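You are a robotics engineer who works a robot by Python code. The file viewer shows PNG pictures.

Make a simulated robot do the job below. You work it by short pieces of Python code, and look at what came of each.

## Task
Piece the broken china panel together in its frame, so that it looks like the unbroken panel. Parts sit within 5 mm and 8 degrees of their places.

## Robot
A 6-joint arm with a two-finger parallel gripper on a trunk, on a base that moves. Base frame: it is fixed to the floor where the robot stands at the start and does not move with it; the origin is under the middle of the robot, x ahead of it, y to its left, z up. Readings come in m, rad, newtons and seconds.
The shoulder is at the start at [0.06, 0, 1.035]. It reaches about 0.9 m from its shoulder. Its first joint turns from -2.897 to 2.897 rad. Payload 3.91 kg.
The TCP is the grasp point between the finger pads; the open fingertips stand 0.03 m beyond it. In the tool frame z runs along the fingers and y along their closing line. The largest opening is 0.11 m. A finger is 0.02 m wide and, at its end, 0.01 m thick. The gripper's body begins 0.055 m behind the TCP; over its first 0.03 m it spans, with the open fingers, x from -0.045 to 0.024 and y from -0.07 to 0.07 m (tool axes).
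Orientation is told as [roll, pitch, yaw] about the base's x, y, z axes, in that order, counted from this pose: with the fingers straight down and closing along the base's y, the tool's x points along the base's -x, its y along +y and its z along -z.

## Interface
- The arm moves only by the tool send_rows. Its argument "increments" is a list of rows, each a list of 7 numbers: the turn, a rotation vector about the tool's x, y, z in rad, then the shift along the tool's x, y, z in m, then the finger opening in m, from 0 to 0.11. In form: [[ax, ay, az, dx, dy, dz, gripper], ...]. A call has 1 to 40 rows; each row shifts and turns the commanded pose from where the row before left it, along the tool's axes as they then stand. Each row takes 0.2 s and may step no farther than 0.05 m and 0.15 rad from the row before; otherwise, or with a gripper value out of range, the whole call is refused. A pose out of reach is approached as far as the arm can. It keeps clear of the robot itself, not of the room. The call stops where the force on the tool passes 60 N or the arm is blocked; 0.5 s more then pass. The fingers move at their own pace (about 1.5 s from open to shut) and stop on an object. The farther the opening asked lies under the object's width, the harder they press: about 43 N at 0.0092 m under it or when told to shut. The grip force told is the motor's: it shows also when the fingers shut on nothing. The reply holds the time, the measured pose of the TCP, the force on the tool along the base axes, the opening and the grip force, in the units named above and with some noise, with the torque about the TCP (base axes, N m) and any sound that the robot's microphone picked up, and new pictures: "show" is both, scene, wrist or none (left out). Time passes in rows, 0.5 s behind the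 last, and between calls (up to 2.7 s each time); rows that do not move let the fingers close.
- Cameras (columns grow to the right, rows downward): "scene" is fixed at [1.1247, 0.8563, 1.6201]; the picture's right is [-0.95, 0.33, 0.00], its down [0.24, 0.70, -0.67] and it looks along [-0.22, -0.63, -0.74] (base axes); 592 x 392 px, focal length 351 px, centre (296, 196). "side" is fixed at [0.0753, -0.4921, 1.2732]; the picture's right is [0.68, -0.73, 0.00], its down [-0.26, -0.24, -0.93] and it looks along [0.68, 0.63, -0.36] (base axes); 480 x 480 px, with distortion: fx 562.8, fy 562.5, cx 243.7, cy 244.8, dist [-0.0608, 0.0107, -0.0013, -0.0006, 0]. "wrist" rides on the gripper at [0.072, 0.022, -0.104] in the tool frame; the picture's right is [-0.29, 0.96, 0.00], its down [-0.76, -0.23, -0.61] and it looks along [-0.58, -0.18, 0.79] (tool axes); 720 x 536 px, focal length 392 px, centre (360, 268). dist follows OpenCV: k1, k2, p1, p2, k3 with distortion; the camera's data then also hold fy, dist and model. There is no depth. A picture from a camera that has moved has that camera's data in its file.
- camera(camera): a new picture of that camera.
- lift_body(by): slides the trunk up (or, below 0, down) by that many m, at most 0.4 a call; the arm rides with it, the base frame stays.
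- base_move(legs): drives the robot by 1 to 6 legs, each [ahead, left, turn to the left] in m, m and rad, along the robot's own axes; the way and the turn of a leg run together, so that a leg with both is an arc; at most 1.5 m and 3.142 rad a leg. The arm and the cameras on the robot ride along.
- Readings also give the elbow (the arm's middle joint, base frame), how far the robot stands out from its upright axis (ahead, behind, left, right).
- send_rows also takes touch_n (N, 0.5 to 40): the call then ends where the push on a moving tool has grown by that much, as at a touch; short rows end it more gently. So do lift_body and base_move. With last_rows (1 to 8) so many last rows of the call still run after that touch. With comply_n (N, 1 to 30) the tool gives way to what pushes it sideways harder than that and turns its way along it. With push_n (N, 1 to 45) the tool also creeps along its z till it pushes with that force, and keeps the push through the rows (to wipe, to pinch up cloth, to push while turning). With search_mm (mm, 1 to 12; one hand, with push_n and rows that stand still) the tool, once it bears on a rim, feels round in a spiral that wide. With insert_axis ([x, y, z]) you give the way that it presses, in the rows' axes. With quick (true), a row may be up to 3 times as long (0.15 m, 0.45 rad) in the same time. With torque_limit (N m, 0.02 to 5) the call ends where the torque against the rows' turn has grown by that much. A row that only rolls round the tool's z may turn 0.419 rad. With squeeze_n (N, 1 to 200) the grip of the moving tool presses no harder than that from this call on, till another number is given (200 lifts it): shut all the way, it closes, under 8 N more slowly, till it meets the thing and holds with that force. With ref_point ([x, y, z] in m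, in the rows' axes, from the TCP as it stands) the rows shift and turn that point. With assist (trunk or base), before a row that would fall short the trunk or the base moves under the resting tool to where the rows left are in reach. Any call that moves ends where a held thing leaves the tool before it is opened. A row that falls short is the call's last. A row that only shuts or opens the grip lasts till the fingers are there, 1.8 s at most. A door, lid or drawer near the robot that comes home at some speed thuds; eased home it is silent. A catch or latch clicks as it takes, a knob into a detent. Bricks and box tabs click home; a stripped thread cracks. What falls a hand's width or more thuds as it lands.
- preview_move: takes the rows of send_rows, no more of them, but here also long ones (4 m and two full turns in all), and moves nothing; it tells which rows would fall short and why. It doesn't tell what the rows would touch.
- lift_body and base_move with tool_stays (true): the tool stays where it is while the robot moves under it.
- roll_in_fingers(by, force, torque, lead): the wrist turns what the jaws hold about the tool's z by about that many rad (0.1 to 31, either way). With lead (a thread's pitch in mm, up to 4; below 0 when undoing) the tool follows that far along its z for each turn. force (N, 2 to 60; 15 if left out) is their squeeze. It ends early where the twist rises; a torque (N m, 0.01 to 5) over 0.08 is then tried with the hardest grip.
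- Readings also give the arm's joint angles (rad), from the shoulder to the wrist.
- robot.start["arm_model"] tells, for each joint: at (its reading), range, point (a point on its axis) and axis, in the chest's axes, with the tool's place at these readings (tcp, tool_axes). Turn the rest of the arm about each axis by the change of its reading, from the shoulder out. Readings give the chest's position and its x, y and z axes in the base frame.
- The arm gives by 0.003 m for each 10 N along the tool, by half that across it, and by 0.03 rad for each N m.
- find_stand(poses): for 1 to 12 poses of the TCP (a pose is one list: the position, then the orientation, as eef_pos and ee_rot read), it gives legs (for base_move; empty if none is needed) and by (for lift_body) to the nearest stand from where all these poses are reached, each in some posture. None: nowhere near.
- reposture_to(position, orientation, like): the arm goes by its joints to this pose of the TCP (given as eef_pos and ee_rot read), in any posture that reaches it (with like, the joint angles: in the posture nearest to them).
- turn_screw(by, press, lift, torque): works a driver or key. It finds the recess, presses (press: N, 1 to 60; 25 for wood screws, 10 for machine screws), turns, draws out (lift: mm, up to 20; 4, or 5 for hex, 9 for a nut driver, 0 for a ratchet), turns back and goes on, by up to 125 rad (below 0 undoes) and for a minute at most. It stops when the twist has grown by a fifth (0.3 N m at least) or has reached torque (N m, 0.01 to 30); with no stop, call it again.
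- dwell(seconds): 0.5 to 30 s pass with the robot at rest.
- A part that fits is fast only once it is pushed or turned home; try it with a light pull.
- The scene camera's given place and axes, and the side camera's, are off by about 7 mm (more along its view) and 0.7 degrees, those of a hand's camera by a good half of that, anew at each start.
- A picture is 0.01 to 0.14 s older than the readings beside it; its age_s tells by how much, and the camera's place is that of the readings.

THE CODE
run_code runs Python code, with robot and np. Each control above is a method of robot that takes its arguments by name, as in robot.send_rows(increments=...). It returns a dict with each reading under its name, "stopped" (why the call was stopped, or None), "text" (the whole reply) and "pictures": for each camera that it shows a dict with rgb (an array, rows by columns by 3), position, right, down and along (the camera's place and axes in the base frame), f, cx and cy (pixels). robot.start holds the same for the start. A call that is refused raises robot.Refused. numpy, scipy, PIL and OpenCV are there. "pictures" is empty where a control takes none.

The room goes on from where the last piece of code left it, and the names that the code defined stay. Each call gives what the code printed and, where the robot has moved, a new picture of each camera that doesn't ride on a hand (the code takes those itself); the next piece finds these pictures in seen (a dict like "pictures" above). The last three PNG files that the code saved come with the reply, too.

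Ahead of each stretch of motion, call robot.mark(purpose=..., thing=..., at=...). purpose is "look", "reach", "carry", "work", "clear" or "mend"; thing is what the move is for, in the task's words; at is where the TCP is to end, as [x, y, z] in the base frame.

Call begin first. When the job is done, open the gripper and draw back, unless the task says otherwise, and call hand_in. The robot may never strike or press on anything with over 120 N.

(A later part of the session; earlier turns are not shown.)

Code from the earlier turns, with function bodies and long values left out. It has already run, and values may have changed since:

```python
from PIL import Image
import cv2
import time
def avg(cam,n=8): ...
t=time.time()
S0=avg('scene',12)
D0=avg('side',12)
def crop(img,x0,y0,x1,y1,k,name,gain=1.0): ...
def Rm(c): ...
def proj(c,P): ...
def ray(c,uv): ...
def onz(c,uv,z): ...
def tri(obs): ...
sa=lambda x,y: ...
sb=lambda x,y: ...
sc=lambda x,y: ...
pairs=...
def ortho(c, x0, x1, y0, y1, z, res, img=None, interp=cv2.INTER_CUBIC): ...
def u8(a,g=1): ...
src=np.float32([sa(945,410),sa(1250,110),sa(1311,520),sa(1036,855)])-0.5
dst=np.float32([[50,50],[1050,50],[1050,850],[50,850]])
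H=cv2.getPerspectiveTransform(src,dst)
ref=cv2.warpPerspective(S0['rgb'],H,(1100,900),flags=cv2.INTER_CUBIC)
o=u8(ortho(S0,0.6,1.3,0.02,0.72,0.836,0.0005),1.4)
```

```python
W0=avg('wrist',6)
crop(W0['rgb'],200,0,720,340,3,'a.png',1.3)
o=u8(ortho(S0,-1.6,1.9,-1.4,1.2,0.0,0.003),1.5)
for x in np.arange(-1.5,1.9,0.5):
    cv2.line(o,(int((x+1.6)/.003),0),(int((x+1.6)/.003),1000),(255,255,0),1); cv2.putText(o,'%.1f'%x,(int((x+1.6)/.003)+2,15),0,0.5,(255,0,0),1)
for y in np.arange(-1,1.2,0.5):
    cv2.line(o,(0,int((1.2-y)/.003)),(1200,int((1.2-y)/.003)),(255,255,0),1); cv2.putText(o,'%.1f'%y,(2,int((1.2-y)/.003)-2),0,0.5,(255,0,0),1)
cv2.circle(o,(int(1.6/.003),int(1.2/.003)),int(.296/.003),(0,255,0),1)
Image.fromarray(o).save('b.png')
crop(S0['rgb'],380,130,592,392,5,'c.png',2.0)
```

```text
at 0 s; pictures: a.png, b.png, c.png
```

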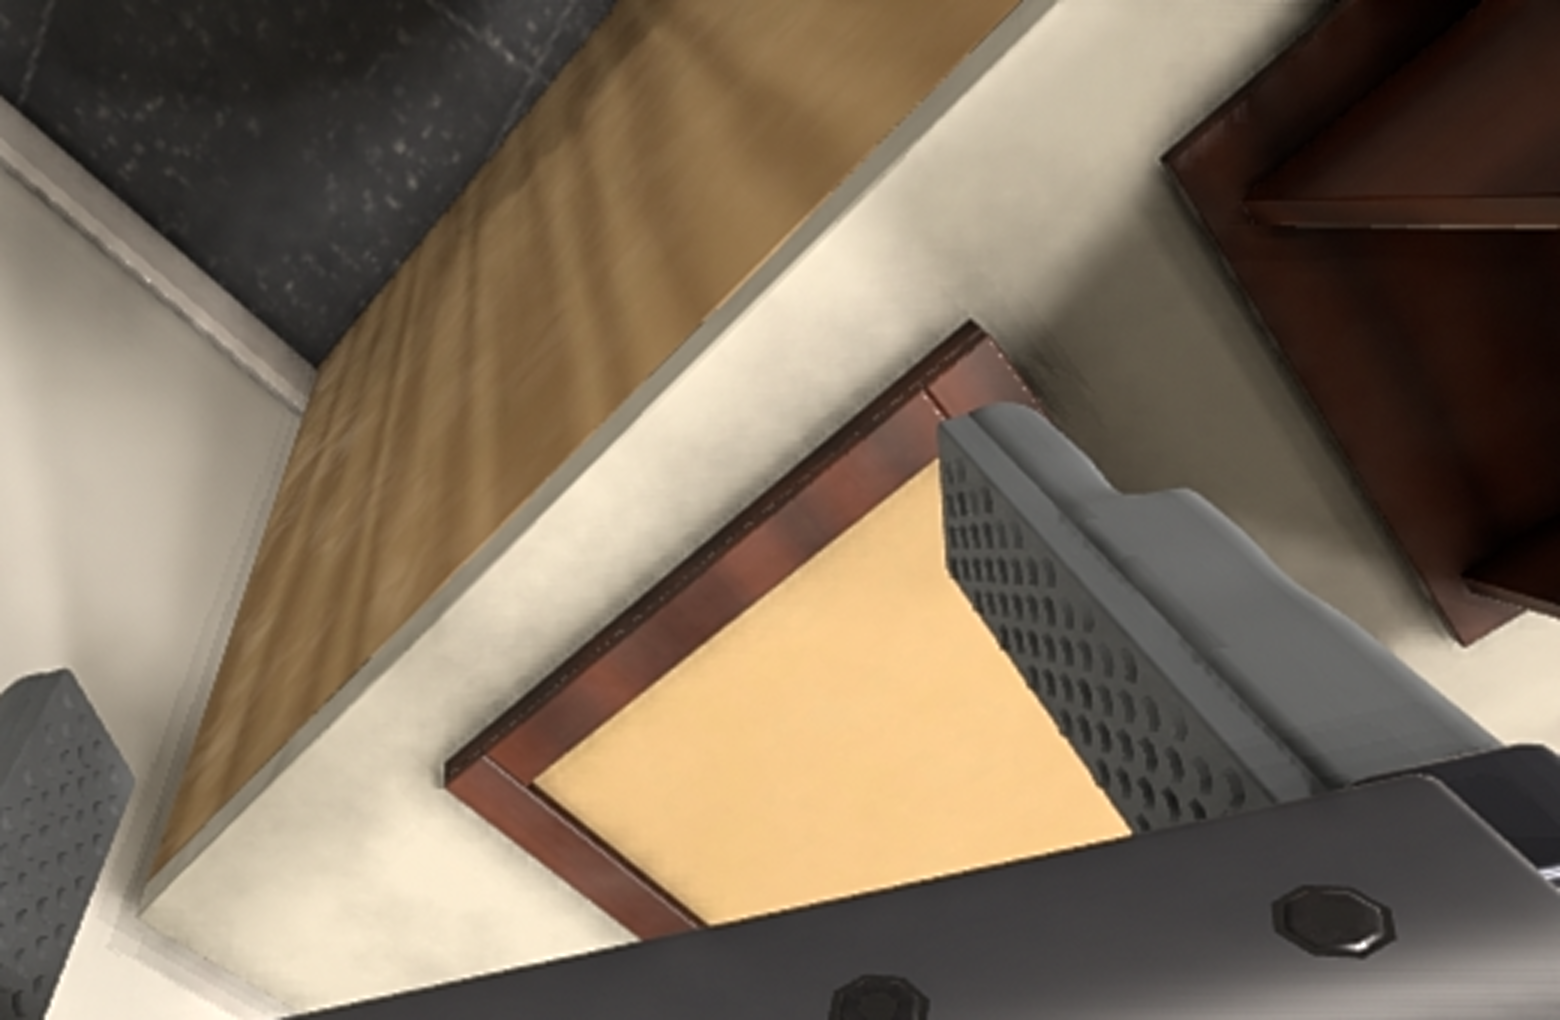

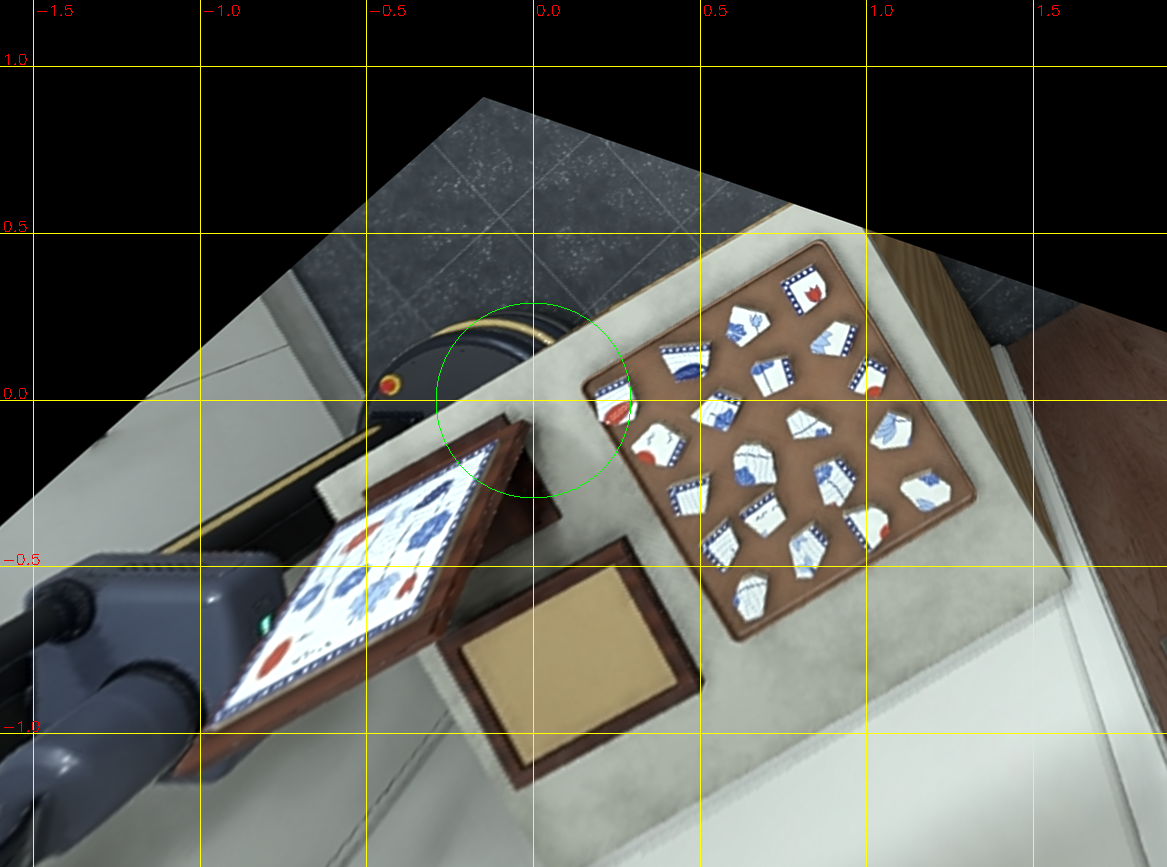

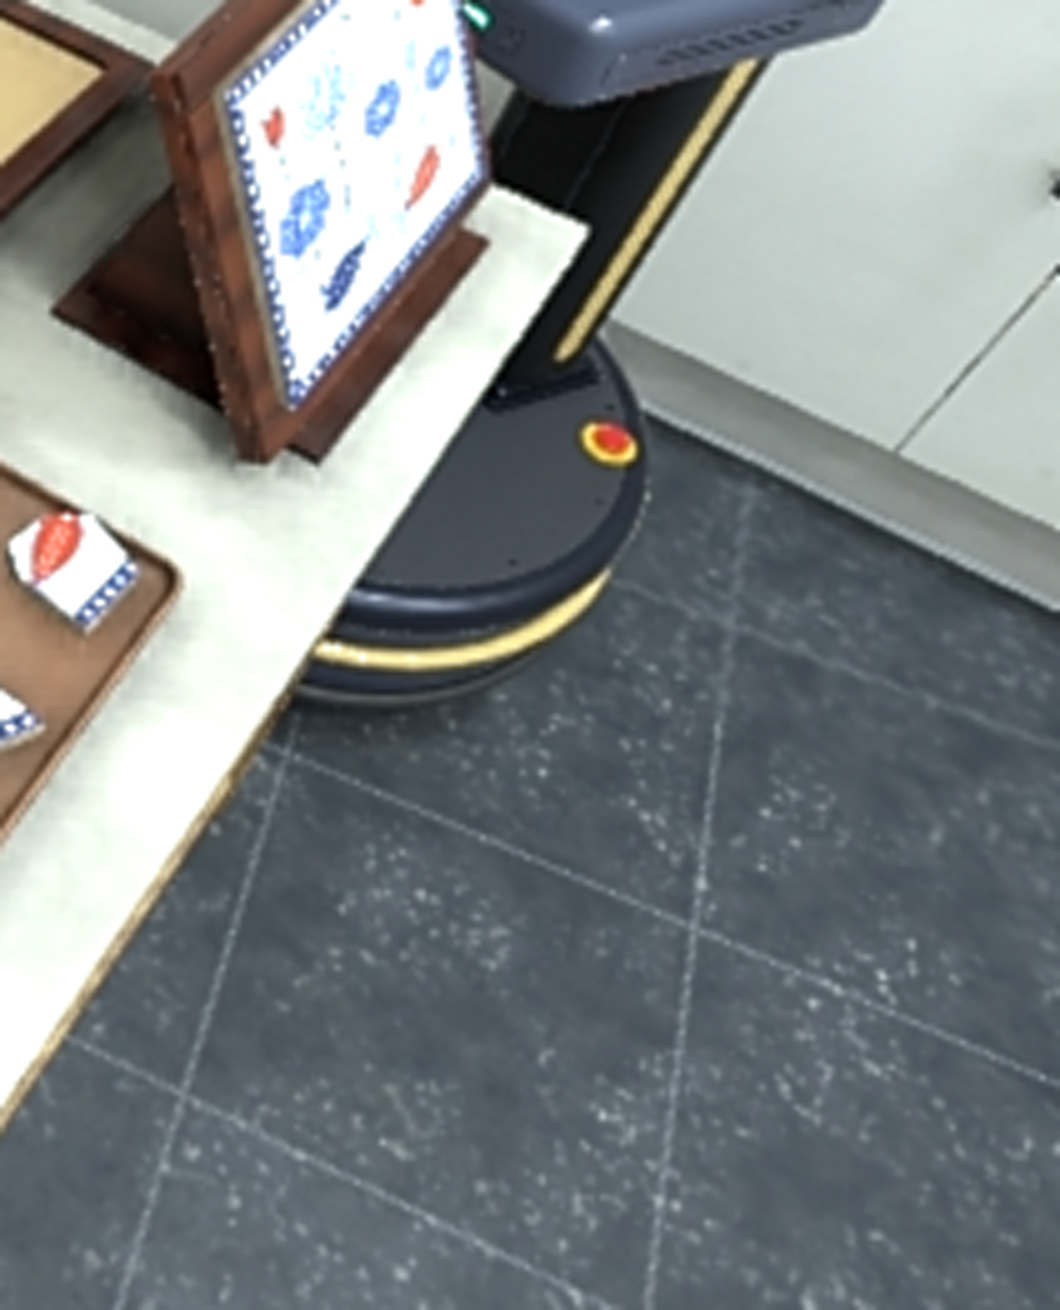

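```python
from scipy.optimize import least_squares
from scipy.spatial.transform import Rotation as Rot
wa=lambda x,y:np.array([200+x/3,y/3]); s5=lambda x,y:np.array([380+x/5,130+y/5]); sd2=lambda x,y:np.array([x/2,y/2]); s3=lambda x,y:np.array([x/3,y/3])
def adj(c,p):
    c=dict(c); R=Rot.from_rotvec(p[3:6]).as_matrix()
    c['position']=c['position']+p[:3]
    for k in('right','down','along'): c[k]=R@c[k]
    return c
OBS={k:{'S':a,'D':b} for k,(a,b) in pairs.items()}
OBS['F_out_a']['W']=wa(445,787); OBS['F_out_d']['W']=wa(987,335); OBS['easel']['W']=wa(1466,645)
OBS['ctr_back']={'S':sa(255,62),'D':sd2(864,893),'W':wa(139,915)}
OBS['ctr_far']={'S':s3(403,697),'D':sd2(803,430)}
OBS['easel2']={'D':sd2(165,736),'W':wa(1166,166)}
OBS['F_in_a']={'D':sc(1112,1156),'W':wa(527,790)}
OBS['easel_top_far']={'S':sa(845,385),'D':sd2(247,333)}
names=list(OBS); C0={'S':S0,'D':D0,'W':W0}
P0=np.array([tri([(C0[c],uv) for c,uv in OBS[n].items()])[0] for n in names])
def res(x):
    cs={c:adj(C0[c],x[6*i:6*i+6]) for i,c in enumerate('SDW')}; P=x[18:].reshape(-1,3); r=[]
    for n,p in zip(names,P):
        for c,uv in OBS[n].items(): r+=list((proj(cs[c],p)[0]-uv)/(0.5 if 'top_far' not in n else 3))
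    for i,s in enumerate([1,1,0.55]): r+=list(x[6*i:6*i+3]/(0.005*s))+list(x[6*i+3:6*i+6]/(0.008*s))
    z={n:p[2] for n,p in zip(names,P)}
    r+=[(z['F_out_a']-z[k])/0.0005 for k in('F_out_b','F_out_c','F_out_d','F_in_a')]+[(z['ctr_back']-z['ctr_far'])/0.001,(z['tray_a']-z['tray_b'])/0.001,(z['easel']-z['easel2'])/0.001]
    return np.array(r)
sol=least_squares(res,np.r_[np.zeros(18),P0.ravel()],loss='soft_l1')
print(sol.cost,np.round(sol.x[:18].reshape(3,6),4))
S1,D1,W1=[adj(C0[c],sol.x[6*i:6*i+6]) for i,c in enumerate('SDW')]
PT=dict(zip(names,sol.x[18:].reshape(-1,3)))
for n in names: print(n,PT[n].round(4))
zt=PT['ctr_back'][2]
print('edge end top',onz(W1,[wa(139,915),wa(1058,0)],zt),onz(D1,[sd2(0,775),sd2(864,893)],zt))
print('floor line',onz(W1,[wa(316,370),wa(617,0)],0))
print('front corner',onz(S1,[s5(590,228),s5(300,665),s5(0,1105)],zt))
print('front floor',onz(S1,[s5(292,700),s5(0,1128)],0))
print('far edge',onz(S1,[s3(403,697),s3(910,1176)],zt))
print('cabinet floor',onz(S1,[s5(645,412),s5(1060,612)],0))
```

```text
7.815158402822303 [[-0.0008  0.      0.0007 -0.0034  0.001   0.0044]
 [-0.0036  0.0007  0.0018  0.0044  0.0037  0.0042]
 [ 0.0012 -0.0002 -0.0007  0.0009 -0.0016 -0.0019]]
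F_out_a [ 0.5569 -0.1341  0.8378]
F_out_b [0.8244 0.0122 0.8378]
F_out_c [0.7082 0.23   0.8377]
F_out_d [0.4387 0.0824 0.8378]
tray_a [0.8776 0.0786 0.8337]
tray_b [1.226  0.2938 0.8337]
easel [0.6133 0.2554 0.8279]
p_corner [0.8222 0.2242 0.8397]
p_corner2 [0.7752 0.3049 0.8378]
ctr_back [ 0.5994 -0.2966  0.8198]
ctr_far [1.3652 0.1564 0.8198]
easel2 [0.408  0.1382 0.8279]
F_in_a [ 0.5667 -0.1024  0.8377]
easel_top_far [0.6255 0.3053 1.0539]
edge end top [[ 0.59866215 -0.29640346  0.8197855 ]
 [ 0.35773097  0.11082141  0.8197855 ]] [[ 0.30896291  0.19082873  0.8197855 ]
 [ 0.59994641 -0.29634807  0.8197855 ]]
floor line [[ 0.60359079 -0.30756649  0.        ]
 [ 0.38829869  0.05523338  0.        ]]
front corner [[0.24287382 0.29840567 0.8197855 ]
 [0.61021903 0.51729188 0.8197855 ]
 [0.86424327 0.66553709 0.8197855 ]]
front floor [[1.16886548e-01 2.03698999e-01 2.22044605e-16]
 [6.07786999e-01 4.87783069e-01 0.00000000e+00]]
far edge [[1.36558596 0.15587274 0.8197855 ]
 [1.05072679 0.68735428 0.8197855 ]]
cabinet floor [[-0.50671638  0.00516811  0.        ]
 [-0.73496113  0.37916201  0.        ]]
at 0 s; pictures: none, as the robot has not moved
```

```python
TH=np.radians(30.7); O=np.array([0.2435,0.299]); EU=np.array([np.cos(TH),np.sin(TH)]); EV=np.array([-np.sin(TH),np.cos(TH)])
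def uv_(p): p=np.asarray(p)[...,:2]-O; return np.stack([p@EU,p@EV],-1)   # v=-depth
def xy_(q): q=np.asarray(q,float); return O+q[...,:1]*EU+q[...,1:2]*EV
cpix={1:(750,235),2:(580,340),3:(405,440),4:(200,560),5:(835,385),6:(655,485),7:(495,590),8:(325,690),9:(935,490),10:(760,630),11:(1005,650),12:(605,745),13:(415,835),14:(835,795),15:(1100,820),16:(630,890),17:(930,925),18:(505,980),19:(760,995),20:(595,1130)}
CEN={}
for k,(a,b) in cpix.items():
    P=np.array([0.6+a*.0005,0.72-b*.0005,0.836]); P=onz(S1,proj(S0,P),0.838)[0]; CEN[k]=P
    print(k,P.round(3),uv_(P).round(3))
for n in names: print(n,uv_(PT[n]).round(3))
print(robot.find_stand(poses=[[*CEN[15][:2],0.865,0,0,-1.03]]))
print(robot.find_stand(poses=[[*CEN[13][:2],0.865,0,0,0.5],[0.6,0.05,0.87,0,0,0.5]]))
print(robot.find_stand(poses=[[*CEN[1][:2],0.865,0,0,0.5],[0.6,0.05,0.87,0,0,0.5]]))
print(robot.preview_move(increments=[[0,0,0,-0.42,0.0,0.25,0.08]]))
```

```text
1 [0.975 0.599 0.838] [ 0.782 -0.115]
2 [0.89  0.546 0.838] [ 0.682 -0.117]
3 [0.802 0.496 0.838] [ 0.581 -0.116]
4 [0.7   0.435 0.838] [ 0.462 -0.116]
5 [1.017 0.524 0.838] [ 0.78  -0.201]
6 [0.927 0.474 0.838] [ 0.677 -0.199]
7 [0.848 0.421 0.838] [ 0.582 -0.204]
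8 [0.763 0.37  0.838] [ 0.483 -0.204]
9 [1.068 0.472 0.838] [ 0.797 -0.272]
10 [0.98  0.402 0.838] [ 0.686 -0.288]
11 [1.103 0.392 0.838] [ 0.786 -0.359]
12 [0.903 0.343 0.838] [ 0.59  -0.298]
13 [0.808 0.298 0.838] [ 0.485 -0.289]
14 [1.018 0.319 0.838] [ 0.676 -0.378]
15 [1.151 0.307 0.838] [ 0.784 -0.456]
16 [0.916 0.271 0.838] [ 0.564 -0.367]
17 [1.066 0.254 0.838] [ 0.684 -0.459]
18 [0.853 0.225 0.838] [ 0.487 -0.375]
19 [0.981 0.218 0.838] [ 0.593 -0.446]
20 [0.899 0.15  0.838] [ 0.487 -0.462]
F_out_a [ 0.048 -0.532]
F_out_b [ 0.353 -0.543]
F_out_c [ 0.364 -0.297]
F_out_d [ 0.057 -0.286]
tray_a [ 0.433 -0.513]
tray_b [ 0.842 -0.506]
easel [ 0.296 -0.226]
p_corner [ 0.459 -0.36 ]
p_corner2 [ 0.46  -0.266]
ctr_back [ 0.002 -0.694]
ctr_far [ 0.892 -0.695]
easel2 [ 0.059 -0.222]
F_in_a [ 0.073 -0.51 ]
easel_top_far [ 0.332 -0.19 ]
{'stopped': None, 'text': 'legs: None\nby: None', 'legs': None, 'by': None, 'pictures': {}}
{'stopped': None, 'text': 'legs: [[0.3, 0.675, 0.0], [0.0, 0.0, -0.262]]\nby: 0.0', 'legs': [[0.3, 0.675, 0.0], [0.0, 0.0, -0.262]], 'by': 0.0, 'pictures': {}}
{'stopped': None, 'text': 'legs: [[0.3, 0.675, 0.0], [0.0, 0.0, -0.262]]\nby: 0.0', 'legs': [[0.3, 0.675, 0.0], [0.0, 0.0, -0.262]], 'by': 0.0, 'pictures': {}}
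{'stopped': None, 'text': 'would fall short: row 1 (row 1: joint 3 at its end (1 is at the shoulder); short by 0.031 m and 0.0 rad; no clear posture reaches the last pose from here; it does with the base 0.1 m ahead and 0.0 to the left; it does with the tool turned by [0.0, -0.524, 0.0] rad about the base axes; with assist the robot looks for a place from which the rows are in reach)', 'would fall short': 'row 1 (row 1: joint 3 at its end (1 is at the shoulder); short by 0.031 m and 0.0 rad; no clear posture reaches the last pose from here; it does with the base 0.1 m ahead and 0.0 to the left; it does with the tool turned by [0.0, -0.524, 0.0] rad about the base axes; with assist the robot looks for a place from which the rows are in reach)', 'pictures': {}}
at 0 s; pictures: scene, side
```

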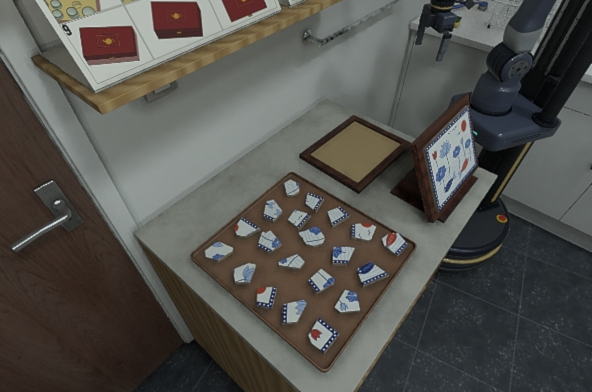

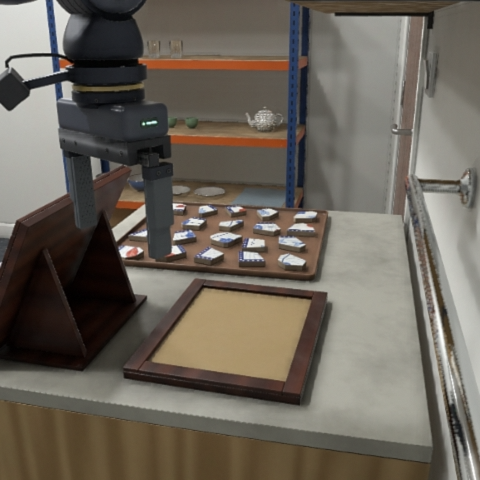

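```python
def W3(q,z):  # counter coords -> base
    q=np.asarray(q,float); p=xy_(q); return np.concatenate([p,np.full(p.shape[:-1]+(1,),z)],-1)
def orthoT(c,u0,u1,v0,v1,z,res,img=None,interp=cv2.INTER_CUBIC):
    us=u0+res*(np.arange(int(round((u1-u0)/res)))+.5); vs=v1-res*(np.arange(int(round((v1-v0)/res)))+.5)
    U,V=np.meshgrid(us,vs); P=W3(np.stack([U.ravel(),V.ravel()],1),z)
    uv=proj(c,P).astype(np.float32)-0.5
    behind=((P-c['position'])@c['along'])<0.01; uv[behind]=-100
    im=c['rgb'] if img is None else img
    return cv2.remap(im.astype(np.float32),uv[:,0].reshape(U.shape),uv[:,1].reshape(U.shape),interp)
CU={k:uv_(CEN[k]).round(3) for k in CEN}
def tiles(ks,name):
    T=[]
    for k in ks:
        u,v=CU[k]; t=u8(orthoT(S1,u-.05,u+.05,v-.05,v+.05,0.838,0.00025),1.4)
        cv2.putText(t,str(k),(5,25),0,0.8,(255,255,0),2); T.append(t)
    Image.fromarray(np.vstack([np.hstack(T[i:i+4]) for i in range(0,len(T),4)])).save(name)
tiles(range(1,13),'a.png'); tiles(range(13,21),'b.png')
```

```text
at 0 s; pictures: a.png, b.png
```

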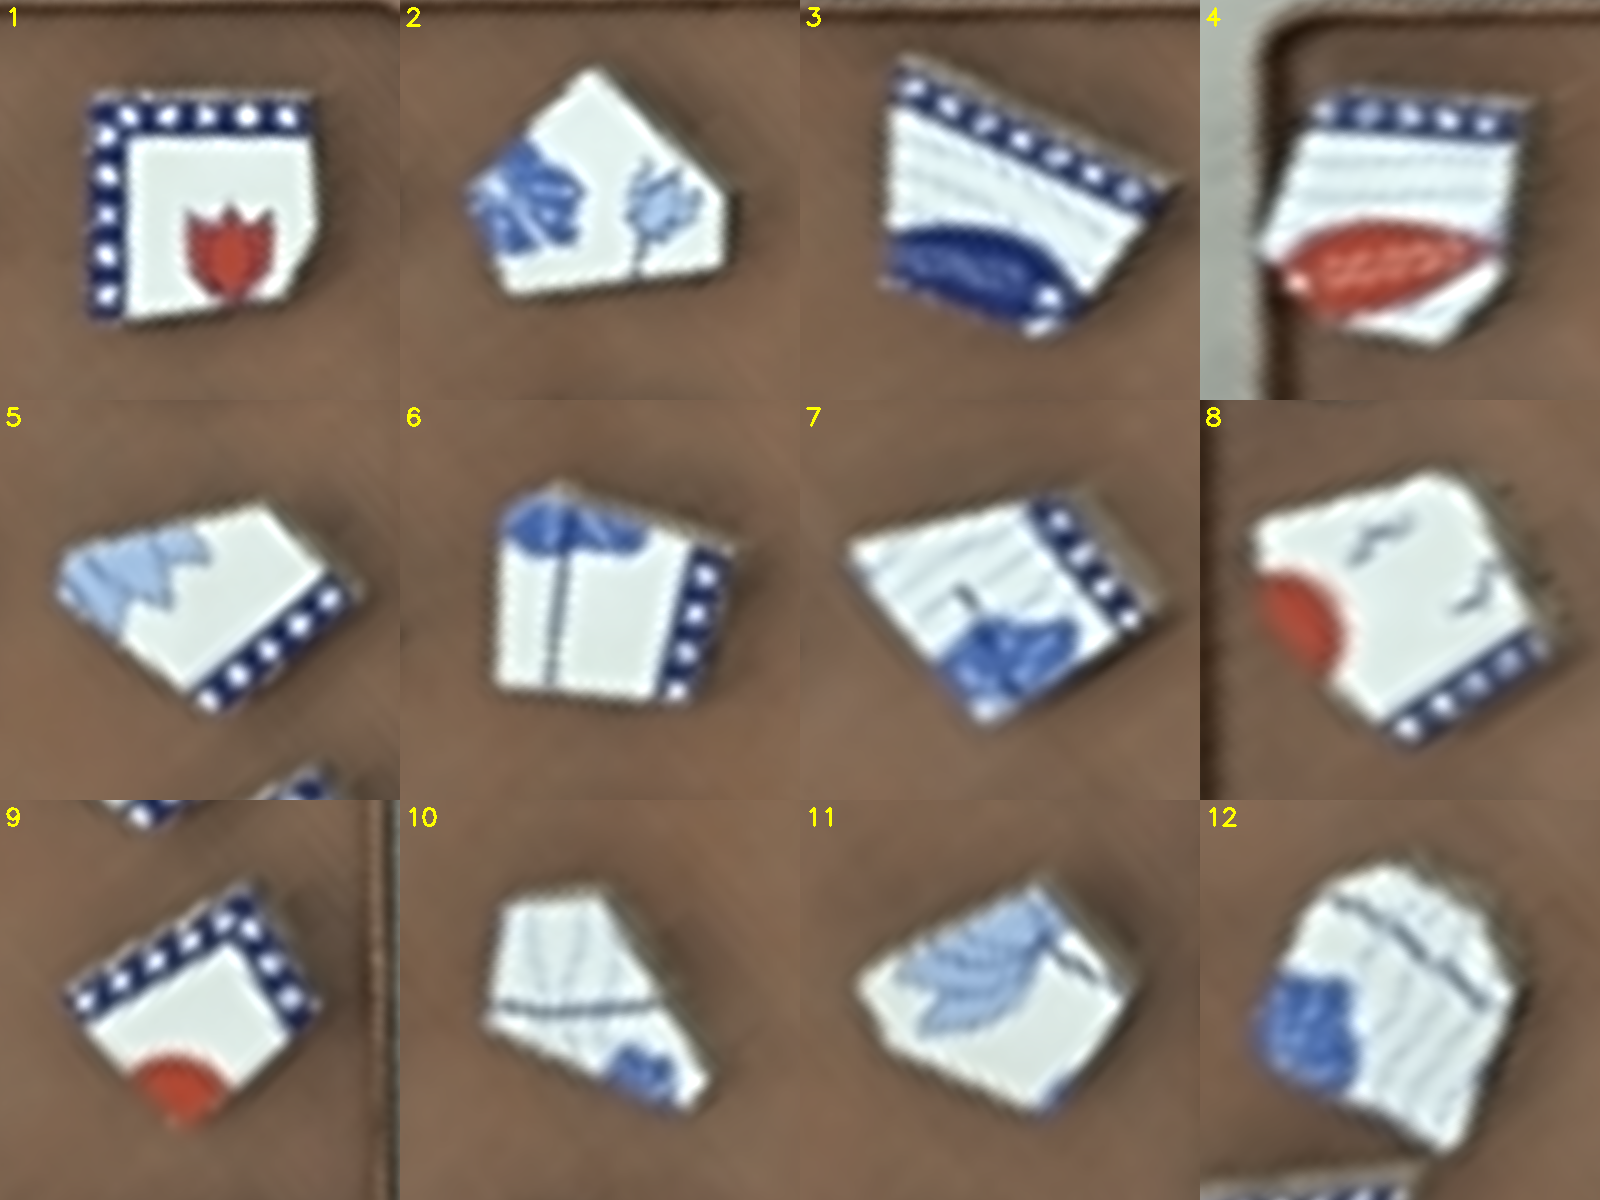

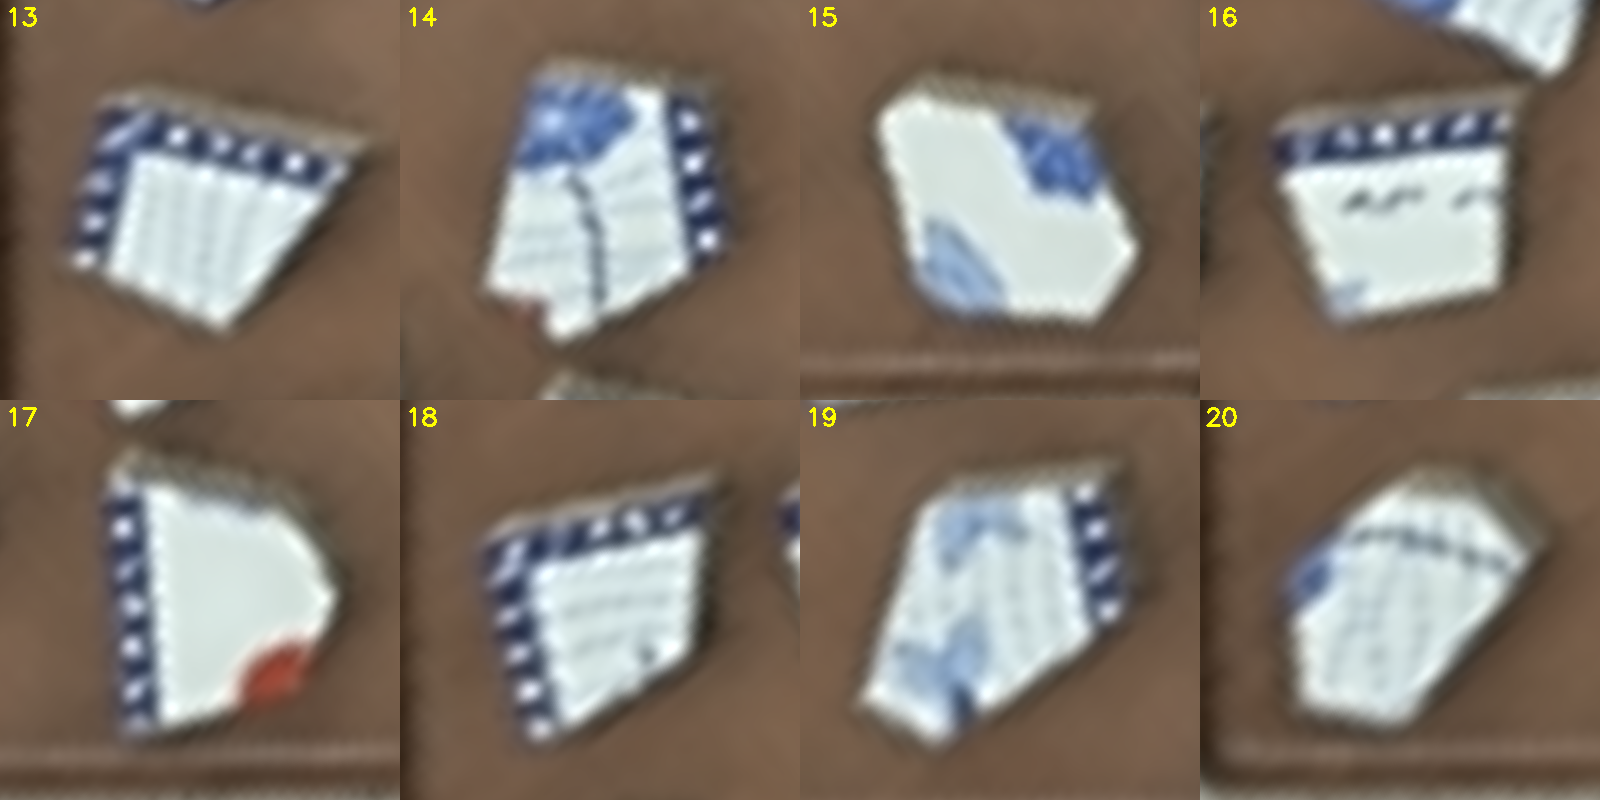

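```python
RP={1:[(85,98),(308,98),(320,228),(290,298),(87,325)],2:[(593,67),(725,195),(726,265),(510,297),(465,190)],3:[(893,65),(1165,195),(1078,312),(1035,340),(878,285)],
4:[(1315,92),(1520,105),(1503,270),(1440,345),(1305,318),(1258,250)],5:[(265,503),(348,595),(210,718),(57,598),(65,553)],6:[(500,515),(545,490),(728,552),(692,705),(497,688)],
7:[(850,545),(1062,490),(1148,622),(990,728)],8:[(1252,527),(1432,470),(1470,487),(1545,655),(1408,750),(1262,615)],9:[(65,995),(240,890),(315,1015),(180,1132)],
10:[(508,903),(597,895),(710,1080),(690,1110),(485,1022)],11:[(855,985),(1035,885),(1125,995),(1045,1113),(890,1043)],12:[(1385,865),(1465,905),(1510,990),(1455,1158),(1275,1070),(1255,1020),(1325,895)],
13:[(102,100),(350,158),(225,332),(65,262)],14:[(530,80),(698,92),(722,255),(558,345),(485,290)],15:[(878,115),(905,95),(1080,118),(1140,248),(1093,322),(955,312),(918,280)],
16:[(1272,130),(1512,103),(1503,288),(1335,328)],17:[(105,470),(275,510),(338,597),(295,690),(123,740)],18:[(478,545),(705,488),(693,650),(535,748)],
19:[(930,497),(1100,478),(1122,620),(942,748),(860,698)],20:[(1405,492),(1465,492),(1530,558),(1410,722),(1303,708),(1287,578)]}
UP={1:(0,-1),2:(0,-1),3:(-130,272),4:(-13,205),5:(123,138),6:(-36,153),7:(86,132),8:(95,137),9:(-105,-175),10:(1,0),11:(-.75,-.66),12:(-.8,-.6),13:(162,37),14:(-24,-163),15:(-.97,.26),16:(-27,-240),17:(18,270),18:(57,227),19:(-142,22),20:(-.98,-.15)}
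def R2(a): return np.array([[np.cos(a),-np.sin(a)],[np.sin(a),np.cos(a)]])
def cent(P):
    Q=np.roll(P,-1,0); c=P[:,0]*Q[:,1]-Q[:,0]*P[:,1]; return ((P+Q)*c[:,None]).sum(0)/(3*c.sum())
def area(P):
    Q=np.roll(P,-1,0); return (P[:,0]*Q[:,1]-Q[:,0]*P[:,1]).sum()/2
POLY0={}
for k,p in RP.items():
    i=(k-1)%12; p=np.array(p,float)-[400*(i%4),400*(i//4)]
    POLY0[k]=np.stack([CU[k][0]-.05+p[:,0]*.00025,CU[k][1]+.05-p[:,1]*.00025],1)[::-1]  # ccw
print(sum(area(p) for p in POLY0.values()))
GRID=[[1,5,16,8,9],[6,11,15,2,17],[7,20,12,10,14],[13,3,19,4,18]]
LAY={}  # picture coords: X right, Y up, centre origin ; (angle, centre)
for r,row in enumerate(GRID):
    for c,k in enumerate(row):
        a=np.pi/2-np.arctan2(-UP[k][1],UP[k][0]); LAY[k]=np.array([a,(c-2)*0.062,(1.5-r)*0.062])
def draw_layout(LAY,POLY,src,name,res=0.00025,W=.33,Hh=.27,gain=1.4,zs=0.838):
    nx,ny=int(W/res),int(Hh/res); out=np.full((ny,nx,3),90,np.uint8)
    for k,L in LAY.items():
        c=cent(POLY[k]); Q=(POLY[k]-c)@R2(L[0]).T+L[1:]
        px=np.stack([(Q[:,0]+W/2)/res-.5,(Hh/2-Q[:,1])/res-.5],1)
        m=np.zeros((ny,nx),np.uint8); cv2.fillPoly(m,[np.round(px*16).astype(np.int32)],1,shift=4)
        yy,xx=np.nonzero(m); q=np.stack([(xx+.5)*res-W/2,Hh/2-(yy+.5)*res],1)
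        t=(q-L[1:])@R2(L[0])+c; cam=src(k); uv=proj(cam,W3(t,zs))-.5
        from scipy.ndimage import map_coordinates as mc
        out[yy,xx]=u8(np.stack([mc(cam['rgb'][...,j].astype(np.float32),[uv[:,1],uv[:,0]],order=1) for j in range(3)],1),gain)
        cv2.putText(out,str(k),tuple(int(a) for a in px.mean(0)),0,0.7,(0,160,0),2)
    Image.fromarray(out).save(name); return out
_=draw_layout(LAY,POLY0,lambda k:S1,'a.png')
```

```text
0.05102743750000005
at 0 s; pictures: a.png
```

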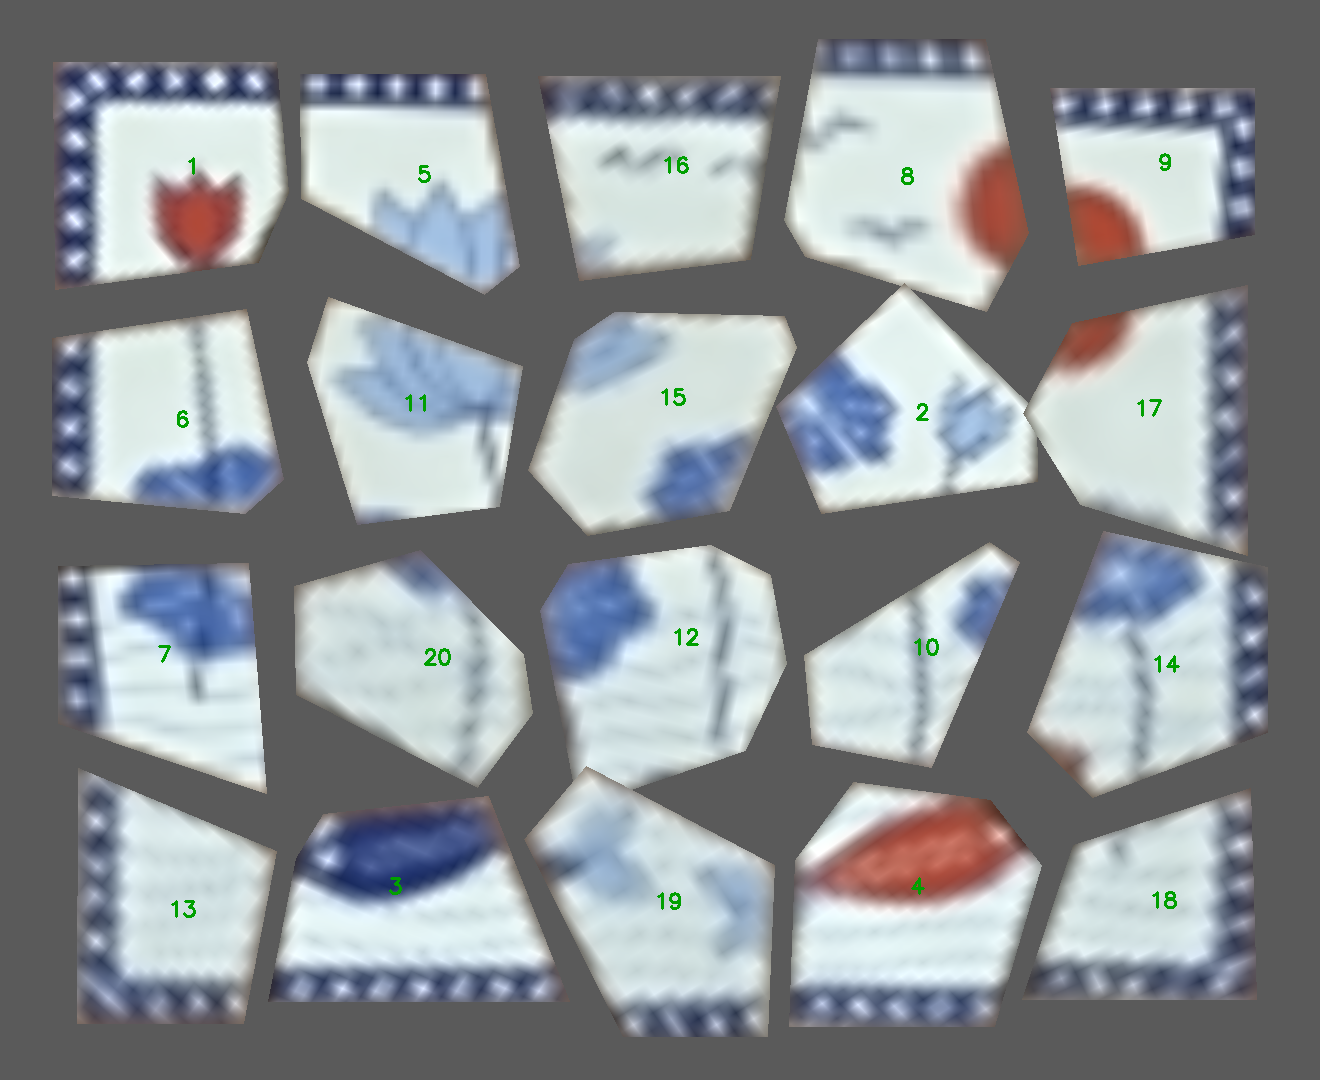

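```python
GRID=[[1,5,16,8,9],[6,11,15,2,17],[7,12,20,10,14],[13,3,19,4,18]]
for r,row in enumerate(GRID):
    for c,k in enumerate(row):
        a=np.pi/2-np.arctan2(-UP[k][1],UP[k][0]); LAY[k]=np.array([a,(c-2)*0.051,(1.5-r)*0.051])
LAY[2][0]-=0.3
def placed(POLY,LAY,k): return (POLY[k]-cent(POLY[k]))@R2(LAY[k][0]).T+LAY[k][1:]
def edges(P):
    Q=np.roll(P,-1,0); d=Q-P; L=np.linalg.norm(d,axis=1); t=d/L[:,None]; n=np.stack([t[:,1],-t[:,0]],1); return P,Q,t,n,L
def match_edges(POLY,LAY,dmax,amax,Wd,Hd):
    E={k:edges(placed(POLY,LAY,k)) for k in LAY}; M=[];B=[]; ks=list(LAY)
    for i,a in enumerate(ks):
        for ea in range(len(POLY[a])):
            ma=(E[a][0][ea]+E[a][1][ea])/2; na=E[a][3][ea]; isb=False
            for j,(n,h) in enumerate([((1,0),Wd/2),((0,1),Hd/2),((-1,0),Wd/2),((0,-1),Hd/2)]):
                if na@n>np.cos(amax) and abs(ma@n-h)<dmax: B.append((a,ea,j)); isb=True
            if isb: continue
            for b in ks[i+1:]:
                for eb in range(len(POLY[b])):
                    mb=(E[b][0][eb]+E[b][1][eb])/2
                    if na@E[b][3][eb]<-np.cos(amax) and np.linalg.norm(ma-mb)<dmax: M.append((a,ea,b,eb))
    return M,B
NB=np.array([(1,0),(0,1),(-1,0),(0,-1)],float)
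def fit_layout(POLY,LAY,M,B,g0=0.0005,W0_=0.255,H0_=0.2,tang=0.0,wts=None,fs=0.0005):
    ks=list(LAY)
    def res(x):
        L={k:x[3*i:3*i+3] for i,k in enumerate(ks)}; g,Wd,Hd=x[-3:]
        E={k:edges(placed(POLY,L,k)) for k in ks}; r=[]
        for a,ea,b,eb in M:
            pa,qa,ta,na,la=[e[ea] for e in E[a]]; pb,qb,tb,nb,lb=[e[eb] for e in E[b]]
            w=min(1,np.sqrt(la/0.04))
            r+=[w*((pb-pa)@na-g),w*((qb-pa)@na-g),tang*((pa+qa-pb-qb)/2@ta)]
        for a,ea,j in B:
            h=[Wd,Hd][j%2]/2; r+=[E[a][0][ea]@NB[j]-h,E[a][1][ea]@NB[j]-h]
        return np.array(r)
    s=least_squares(res,np.r_[np.concatenate([LAY[k] for k in ks]),g0,W0_,H0_],loss='soft_l1',f_scale=fs)
    return {k:s.x[3*i:3*i+3] for i,k in enumerate(ks)},s.x[-3:],s.fun
for dm,am in[(0.016,0.35),(0.01,0.25),(0.008,0.25)]:
    M,B=match_edges(POLY0,LAY,dm,am,.255,.203); LAY,gwh,f=fit_layout(POLY0,LAY,M,B,tang=0.5); print(len(M),len(B),gwh,np.std(f))
_=draw_layout(LAY,POLY0,lambda k:S1,'a.png',W=.28,Hh=.23)
print({k:(round(np.degrees(v[0])),v[1:].round(3).tolist()) for k,v in LAY.items()})
print(uv_(onz(S1,[sa(455,217),sa(142,454),sa(472,651),sa(778,378)],0.835)))
```

```text
35 18 [1.48860749e-04 2.60320993e-01 1.98411056e-01] 0.0007864687432841718
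36 18 [-0.00027165  0.25855531  0.19698233] 0.0007732830969873948
36 18 [-0.00027165  0.25855531  0.19698233] 0.0007732828224151612
{1: (0, [-0.102, 0.072]), 5: (139, [-0.045, 0.074]), 16: (-7, [0.003, 0.076]), 8: (145, [0.056, 0.067]), 9: (-29, [0.104, 0.078]), 6: (193, [-0.1, 0.023]), 11: (-55, [-0.055, 0.033]), 15: (260, [-0.004, 0.026]), 2: (58, [0.807, -2.253]), 17: (177, [0.107, 0.029]), 7: (143, [-0.102, -0.023]), 20: (-83, [0.009, -0.025]), 12: (-64, [-0.052, -0.021]), 10: (91, [0.063, -0.018]), 14: (-10, [0.102, -0.027]), 13: (103, [-0.109, -0.071]), 3: (206, [-0.054, -0.076]), 19: (259, [-0.004, -0.067]), 4: (183, [0.051, -0.07]), 18: (166, [0.105, -0.077])}
[[ 0.0729983  -0.50865655]
 [ 0.32942397 -0.51580575]
 [ 0.3367216  -0.32098561]
 [ 0.0799403  -0.31138996]]
at 0 s; pictures: a.png
```

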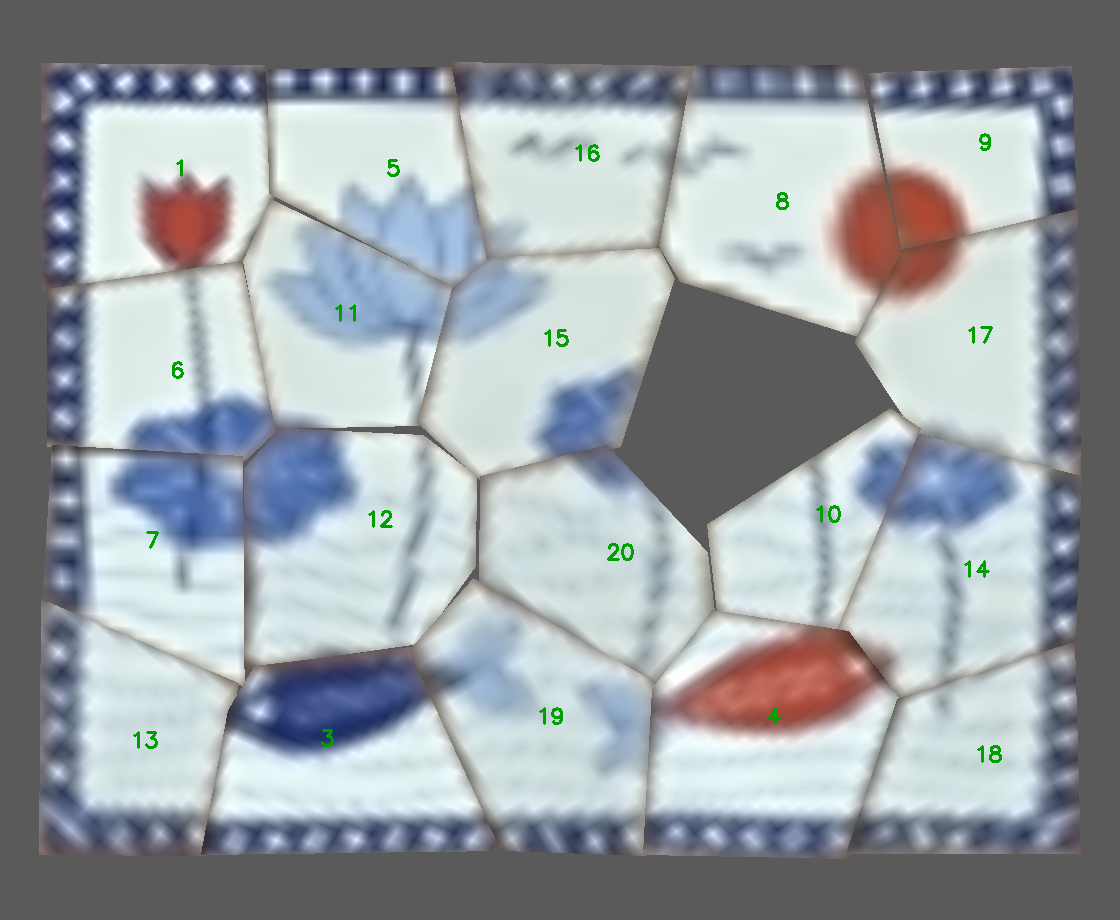

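```python
LAY[2]=np.array([np.radians(24),0.05,0.017])
for dm,am in[(0.012,0.3),(0.008,0.25)]:
    M,B=match_edges(POLY0,LAY,dm,am,.257,.197); LAY,gwh,f=fit_layout(POLY0,LAY,M,B,tang=0.5); print(len(M),len(B),gwh,np.std(f))
AM=robot.start['arm_model']; Q0=np.array(AM['at']); AP=np.array(AM['point']); AA=np.array(AM['axis']); RNG=np.array(AM['range'])
def fk(q):
    R=np.eye(3); t=np.zeros(3); pts=[]
    for i in range(7):
        pts.append(R@AP[i]+t)
        if i==2: continue
        Ri=Rot.from_rotvec(AA[i]/np.linalg.norm(AA[i])*(q[i]-Q0[i])).as_matrix()
        t=R@(AP[i]-Ri@AP[i])+t; R=R@Ri
    return R@np.array(AM['tcp'])+t, R@np.array(AM['tool_axes']).T, np.array(pts)
RT0=np.diag([-1.,1,-1])
def toolR(rpy): return Rot.from_euler('xyz',rpy).as_matrix()@RT0
def Rz(a): return Rot.from_rotvec([0,0,a]).as_matrix()
def ik(p,R,base,zc,q0=None):
    Rb=Rz(base[2]); o=np.array([base[0],base[1],zc]); pl=Rb.T@(p-o); Rl=Rb.T@R
    if q0 is None:
        az=np.arctan2(pl[1],pl[0]-.06); yl=np.arctan2(-Rl[1,0],-Rl[0,0]); q0=np.array([-az,0.9,0,1.0,0,1.2,(az-yl+np.pi)%(2*np.pi)-np.pi])
    def f(x):
        q=np.insert(x,2,0); a,b,_=fk(q); return np.r_[a-pl,0.3*Rot.from_matrix(b@Rl.T).as_rotvec()]
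    lo=np.delete(RNG[:,0],2); hi=np.delete(RNG[:,1],2)
    s=least_squares(f,np.clip(np.delete(q0,2),lo+1e-3,hi-1e-3),bounds=(lo,hi)); q=np.insert(s.x,2,0)
    return q,np.linalg.norm(s.fun),fk(q)[2]@Rb.T+o
FC=np.array([0.2048,-0.4142]); FA=np.radians(-2.0)
def pic2uv(q): return FC+np.asarray(q)@R2(FA+np.pi).T
HF=TH-np.pi/2
print('easel top', [tri([(S1,a),(D1,b)]) for a,b in [(sa(845,385),sd2(247,333)),(sa(1250,35),sd2(35,440)),(sa(880,385),sd2(262,343))]])
def forearm_clear(pts):
    a,b=pts[4],pts[5]; s=np.linspace(-0.3,1,60)[:,None]; L=a+(b-a)*s; q=uv_(L)
    du=np.maximum(0,np.maximum(0.02-q[:,0],q[:,0]-0.34)); return np.sqrt(du**2+(q[:,1]+0.185)**2+(L[:,2]-1.062)**2).min()
for k in GRID[3]+GRID[2]:
    t=pic2uv(LAY[k][1:]); out=[]
    for bu in(0.2,0.33,0.45):
        q,e,pts=ik(W3(t,0.864+.005),toolR([0,0,HF]),[*xy_([bu,0.30]),HF],1.145); out.append((round(e,4),round(q[3],2),round(forearm_clear(pts),3)))
    print(k,t.round(3),out)
crop(D0['rgb'],0,0,200,280,4,'b.png',1.8); crop(S0['rgb'],400,0,592,150,6,'c.png',2)
```

```text
41 18 [-3.16790021e-06  2.59131289e-01  1.96947371e-01] 0.0008479774033104004
41 18 [-3.16333905e-06  2.59131312e-01  1.96947375e-01] 0.0008479774998357715
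easel top [(array([0.62723849, 0.30394099, 1.05364153]), [array([2.26, 0.22]), array([3.16, 0.2 ])]), (array([0.35749126, 0.16109418, 1.05713774]), [array([-0.48,  0.13]), array([-1.08, -0.39])]), (array([0.62159637, 0.29655006, 1.04795649]), [array([-2.9 , -0.28]), array([-4.22, -0.31])])]
13 [ 0.316 -0.347] [(np.float64(0.0), np.float64(0.91), np.float64(0.102)), (np.float64(0.0), np.float64(0.97), np.float64(0.105)), (np.float64(0.0), np.float64(0.89), np.float64(0.101))]
3 [ 0.261 -0.34 ] [(np.float64(0.0), np.float64(0.99), np.float64(0.102)), (np.float64(0.0), np.float64(0.98), np.float64(0.102)), (np.float64(0.0), np.float64(0.84), np.float64(0.095))]
19 [ 0.211 -0.348] [(np.float64(0.0), np.float64(0.96), np.float64(0.105)), (np.float64(0.0), np.float64(0.9), np.float64(0.102)), (np.float64(0.0), np.float64(0.69), np.float64(0.089))]
4 [ 0.156 -0.342] [(np.float64(0.0), np.float64(0.99), np.float64(0.103)), (np.float64(0.0), np.float64(0.86), np.float64(0.097)), (np.float64(0.0), np.float64(0.56), np.float64(0.078))]
18 [ 0.102 -0.334] [(np.float64(0.0), np.float64(0.99), np.float64(0.1)), (np.float64(0.0), np.float64(0.8), np.float64(0.09)), (np.float64(0.0), np.float64(0.39), np.float64(0.063))]
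7 [ 0.308 -0.395] [(np.float64(0.0), np.float64(0.62), np.float64(0.1)), (np.float64(0.0), np.float64(0.68), np.float64(0.105)), (np.float64(0.0), np.float64(0.57), np.float64(0.096))]
12 [ 0.258 -0.395] [(np.float64(0.0), np.float64(0.66), np.float64(0.104)), (np.float64(0.0), np.float64(0.66), np.float64(0.103)), (np.float64(0.0), np.float64(0.46), np.float64(0.086))]
20 [ 0.196 -0.39 ] [(np.float64(0.0), np.float64(0.72), np.float64(0.107)), (np.float64(0.0), np.float64(0.62), np.float64(0.099)), (np.float64(0.0), np.float64(0.3), np.float64(0.068))]
10 [ 0.143 -0.395] [(np.float64(0.0), np.float64(0.67), np.float64(0.104)), (np.float64(0.0), np.float64(0.48), np.float64(0.087)), (np.float64(0.0084), np.float64(0.03), np.float64(0.039))]
14 [ 0.104 -0.384] [(np.float64(0.0), np.float64(0.71), np.float64(0.104)), (np.float64(0.0), np.float64(0.47), np.float64(0.083)), (np.float64(0.0149), np.float64(0.03), np.float64(0.038))]
at 0 s; pictures: b.png, c.png
```

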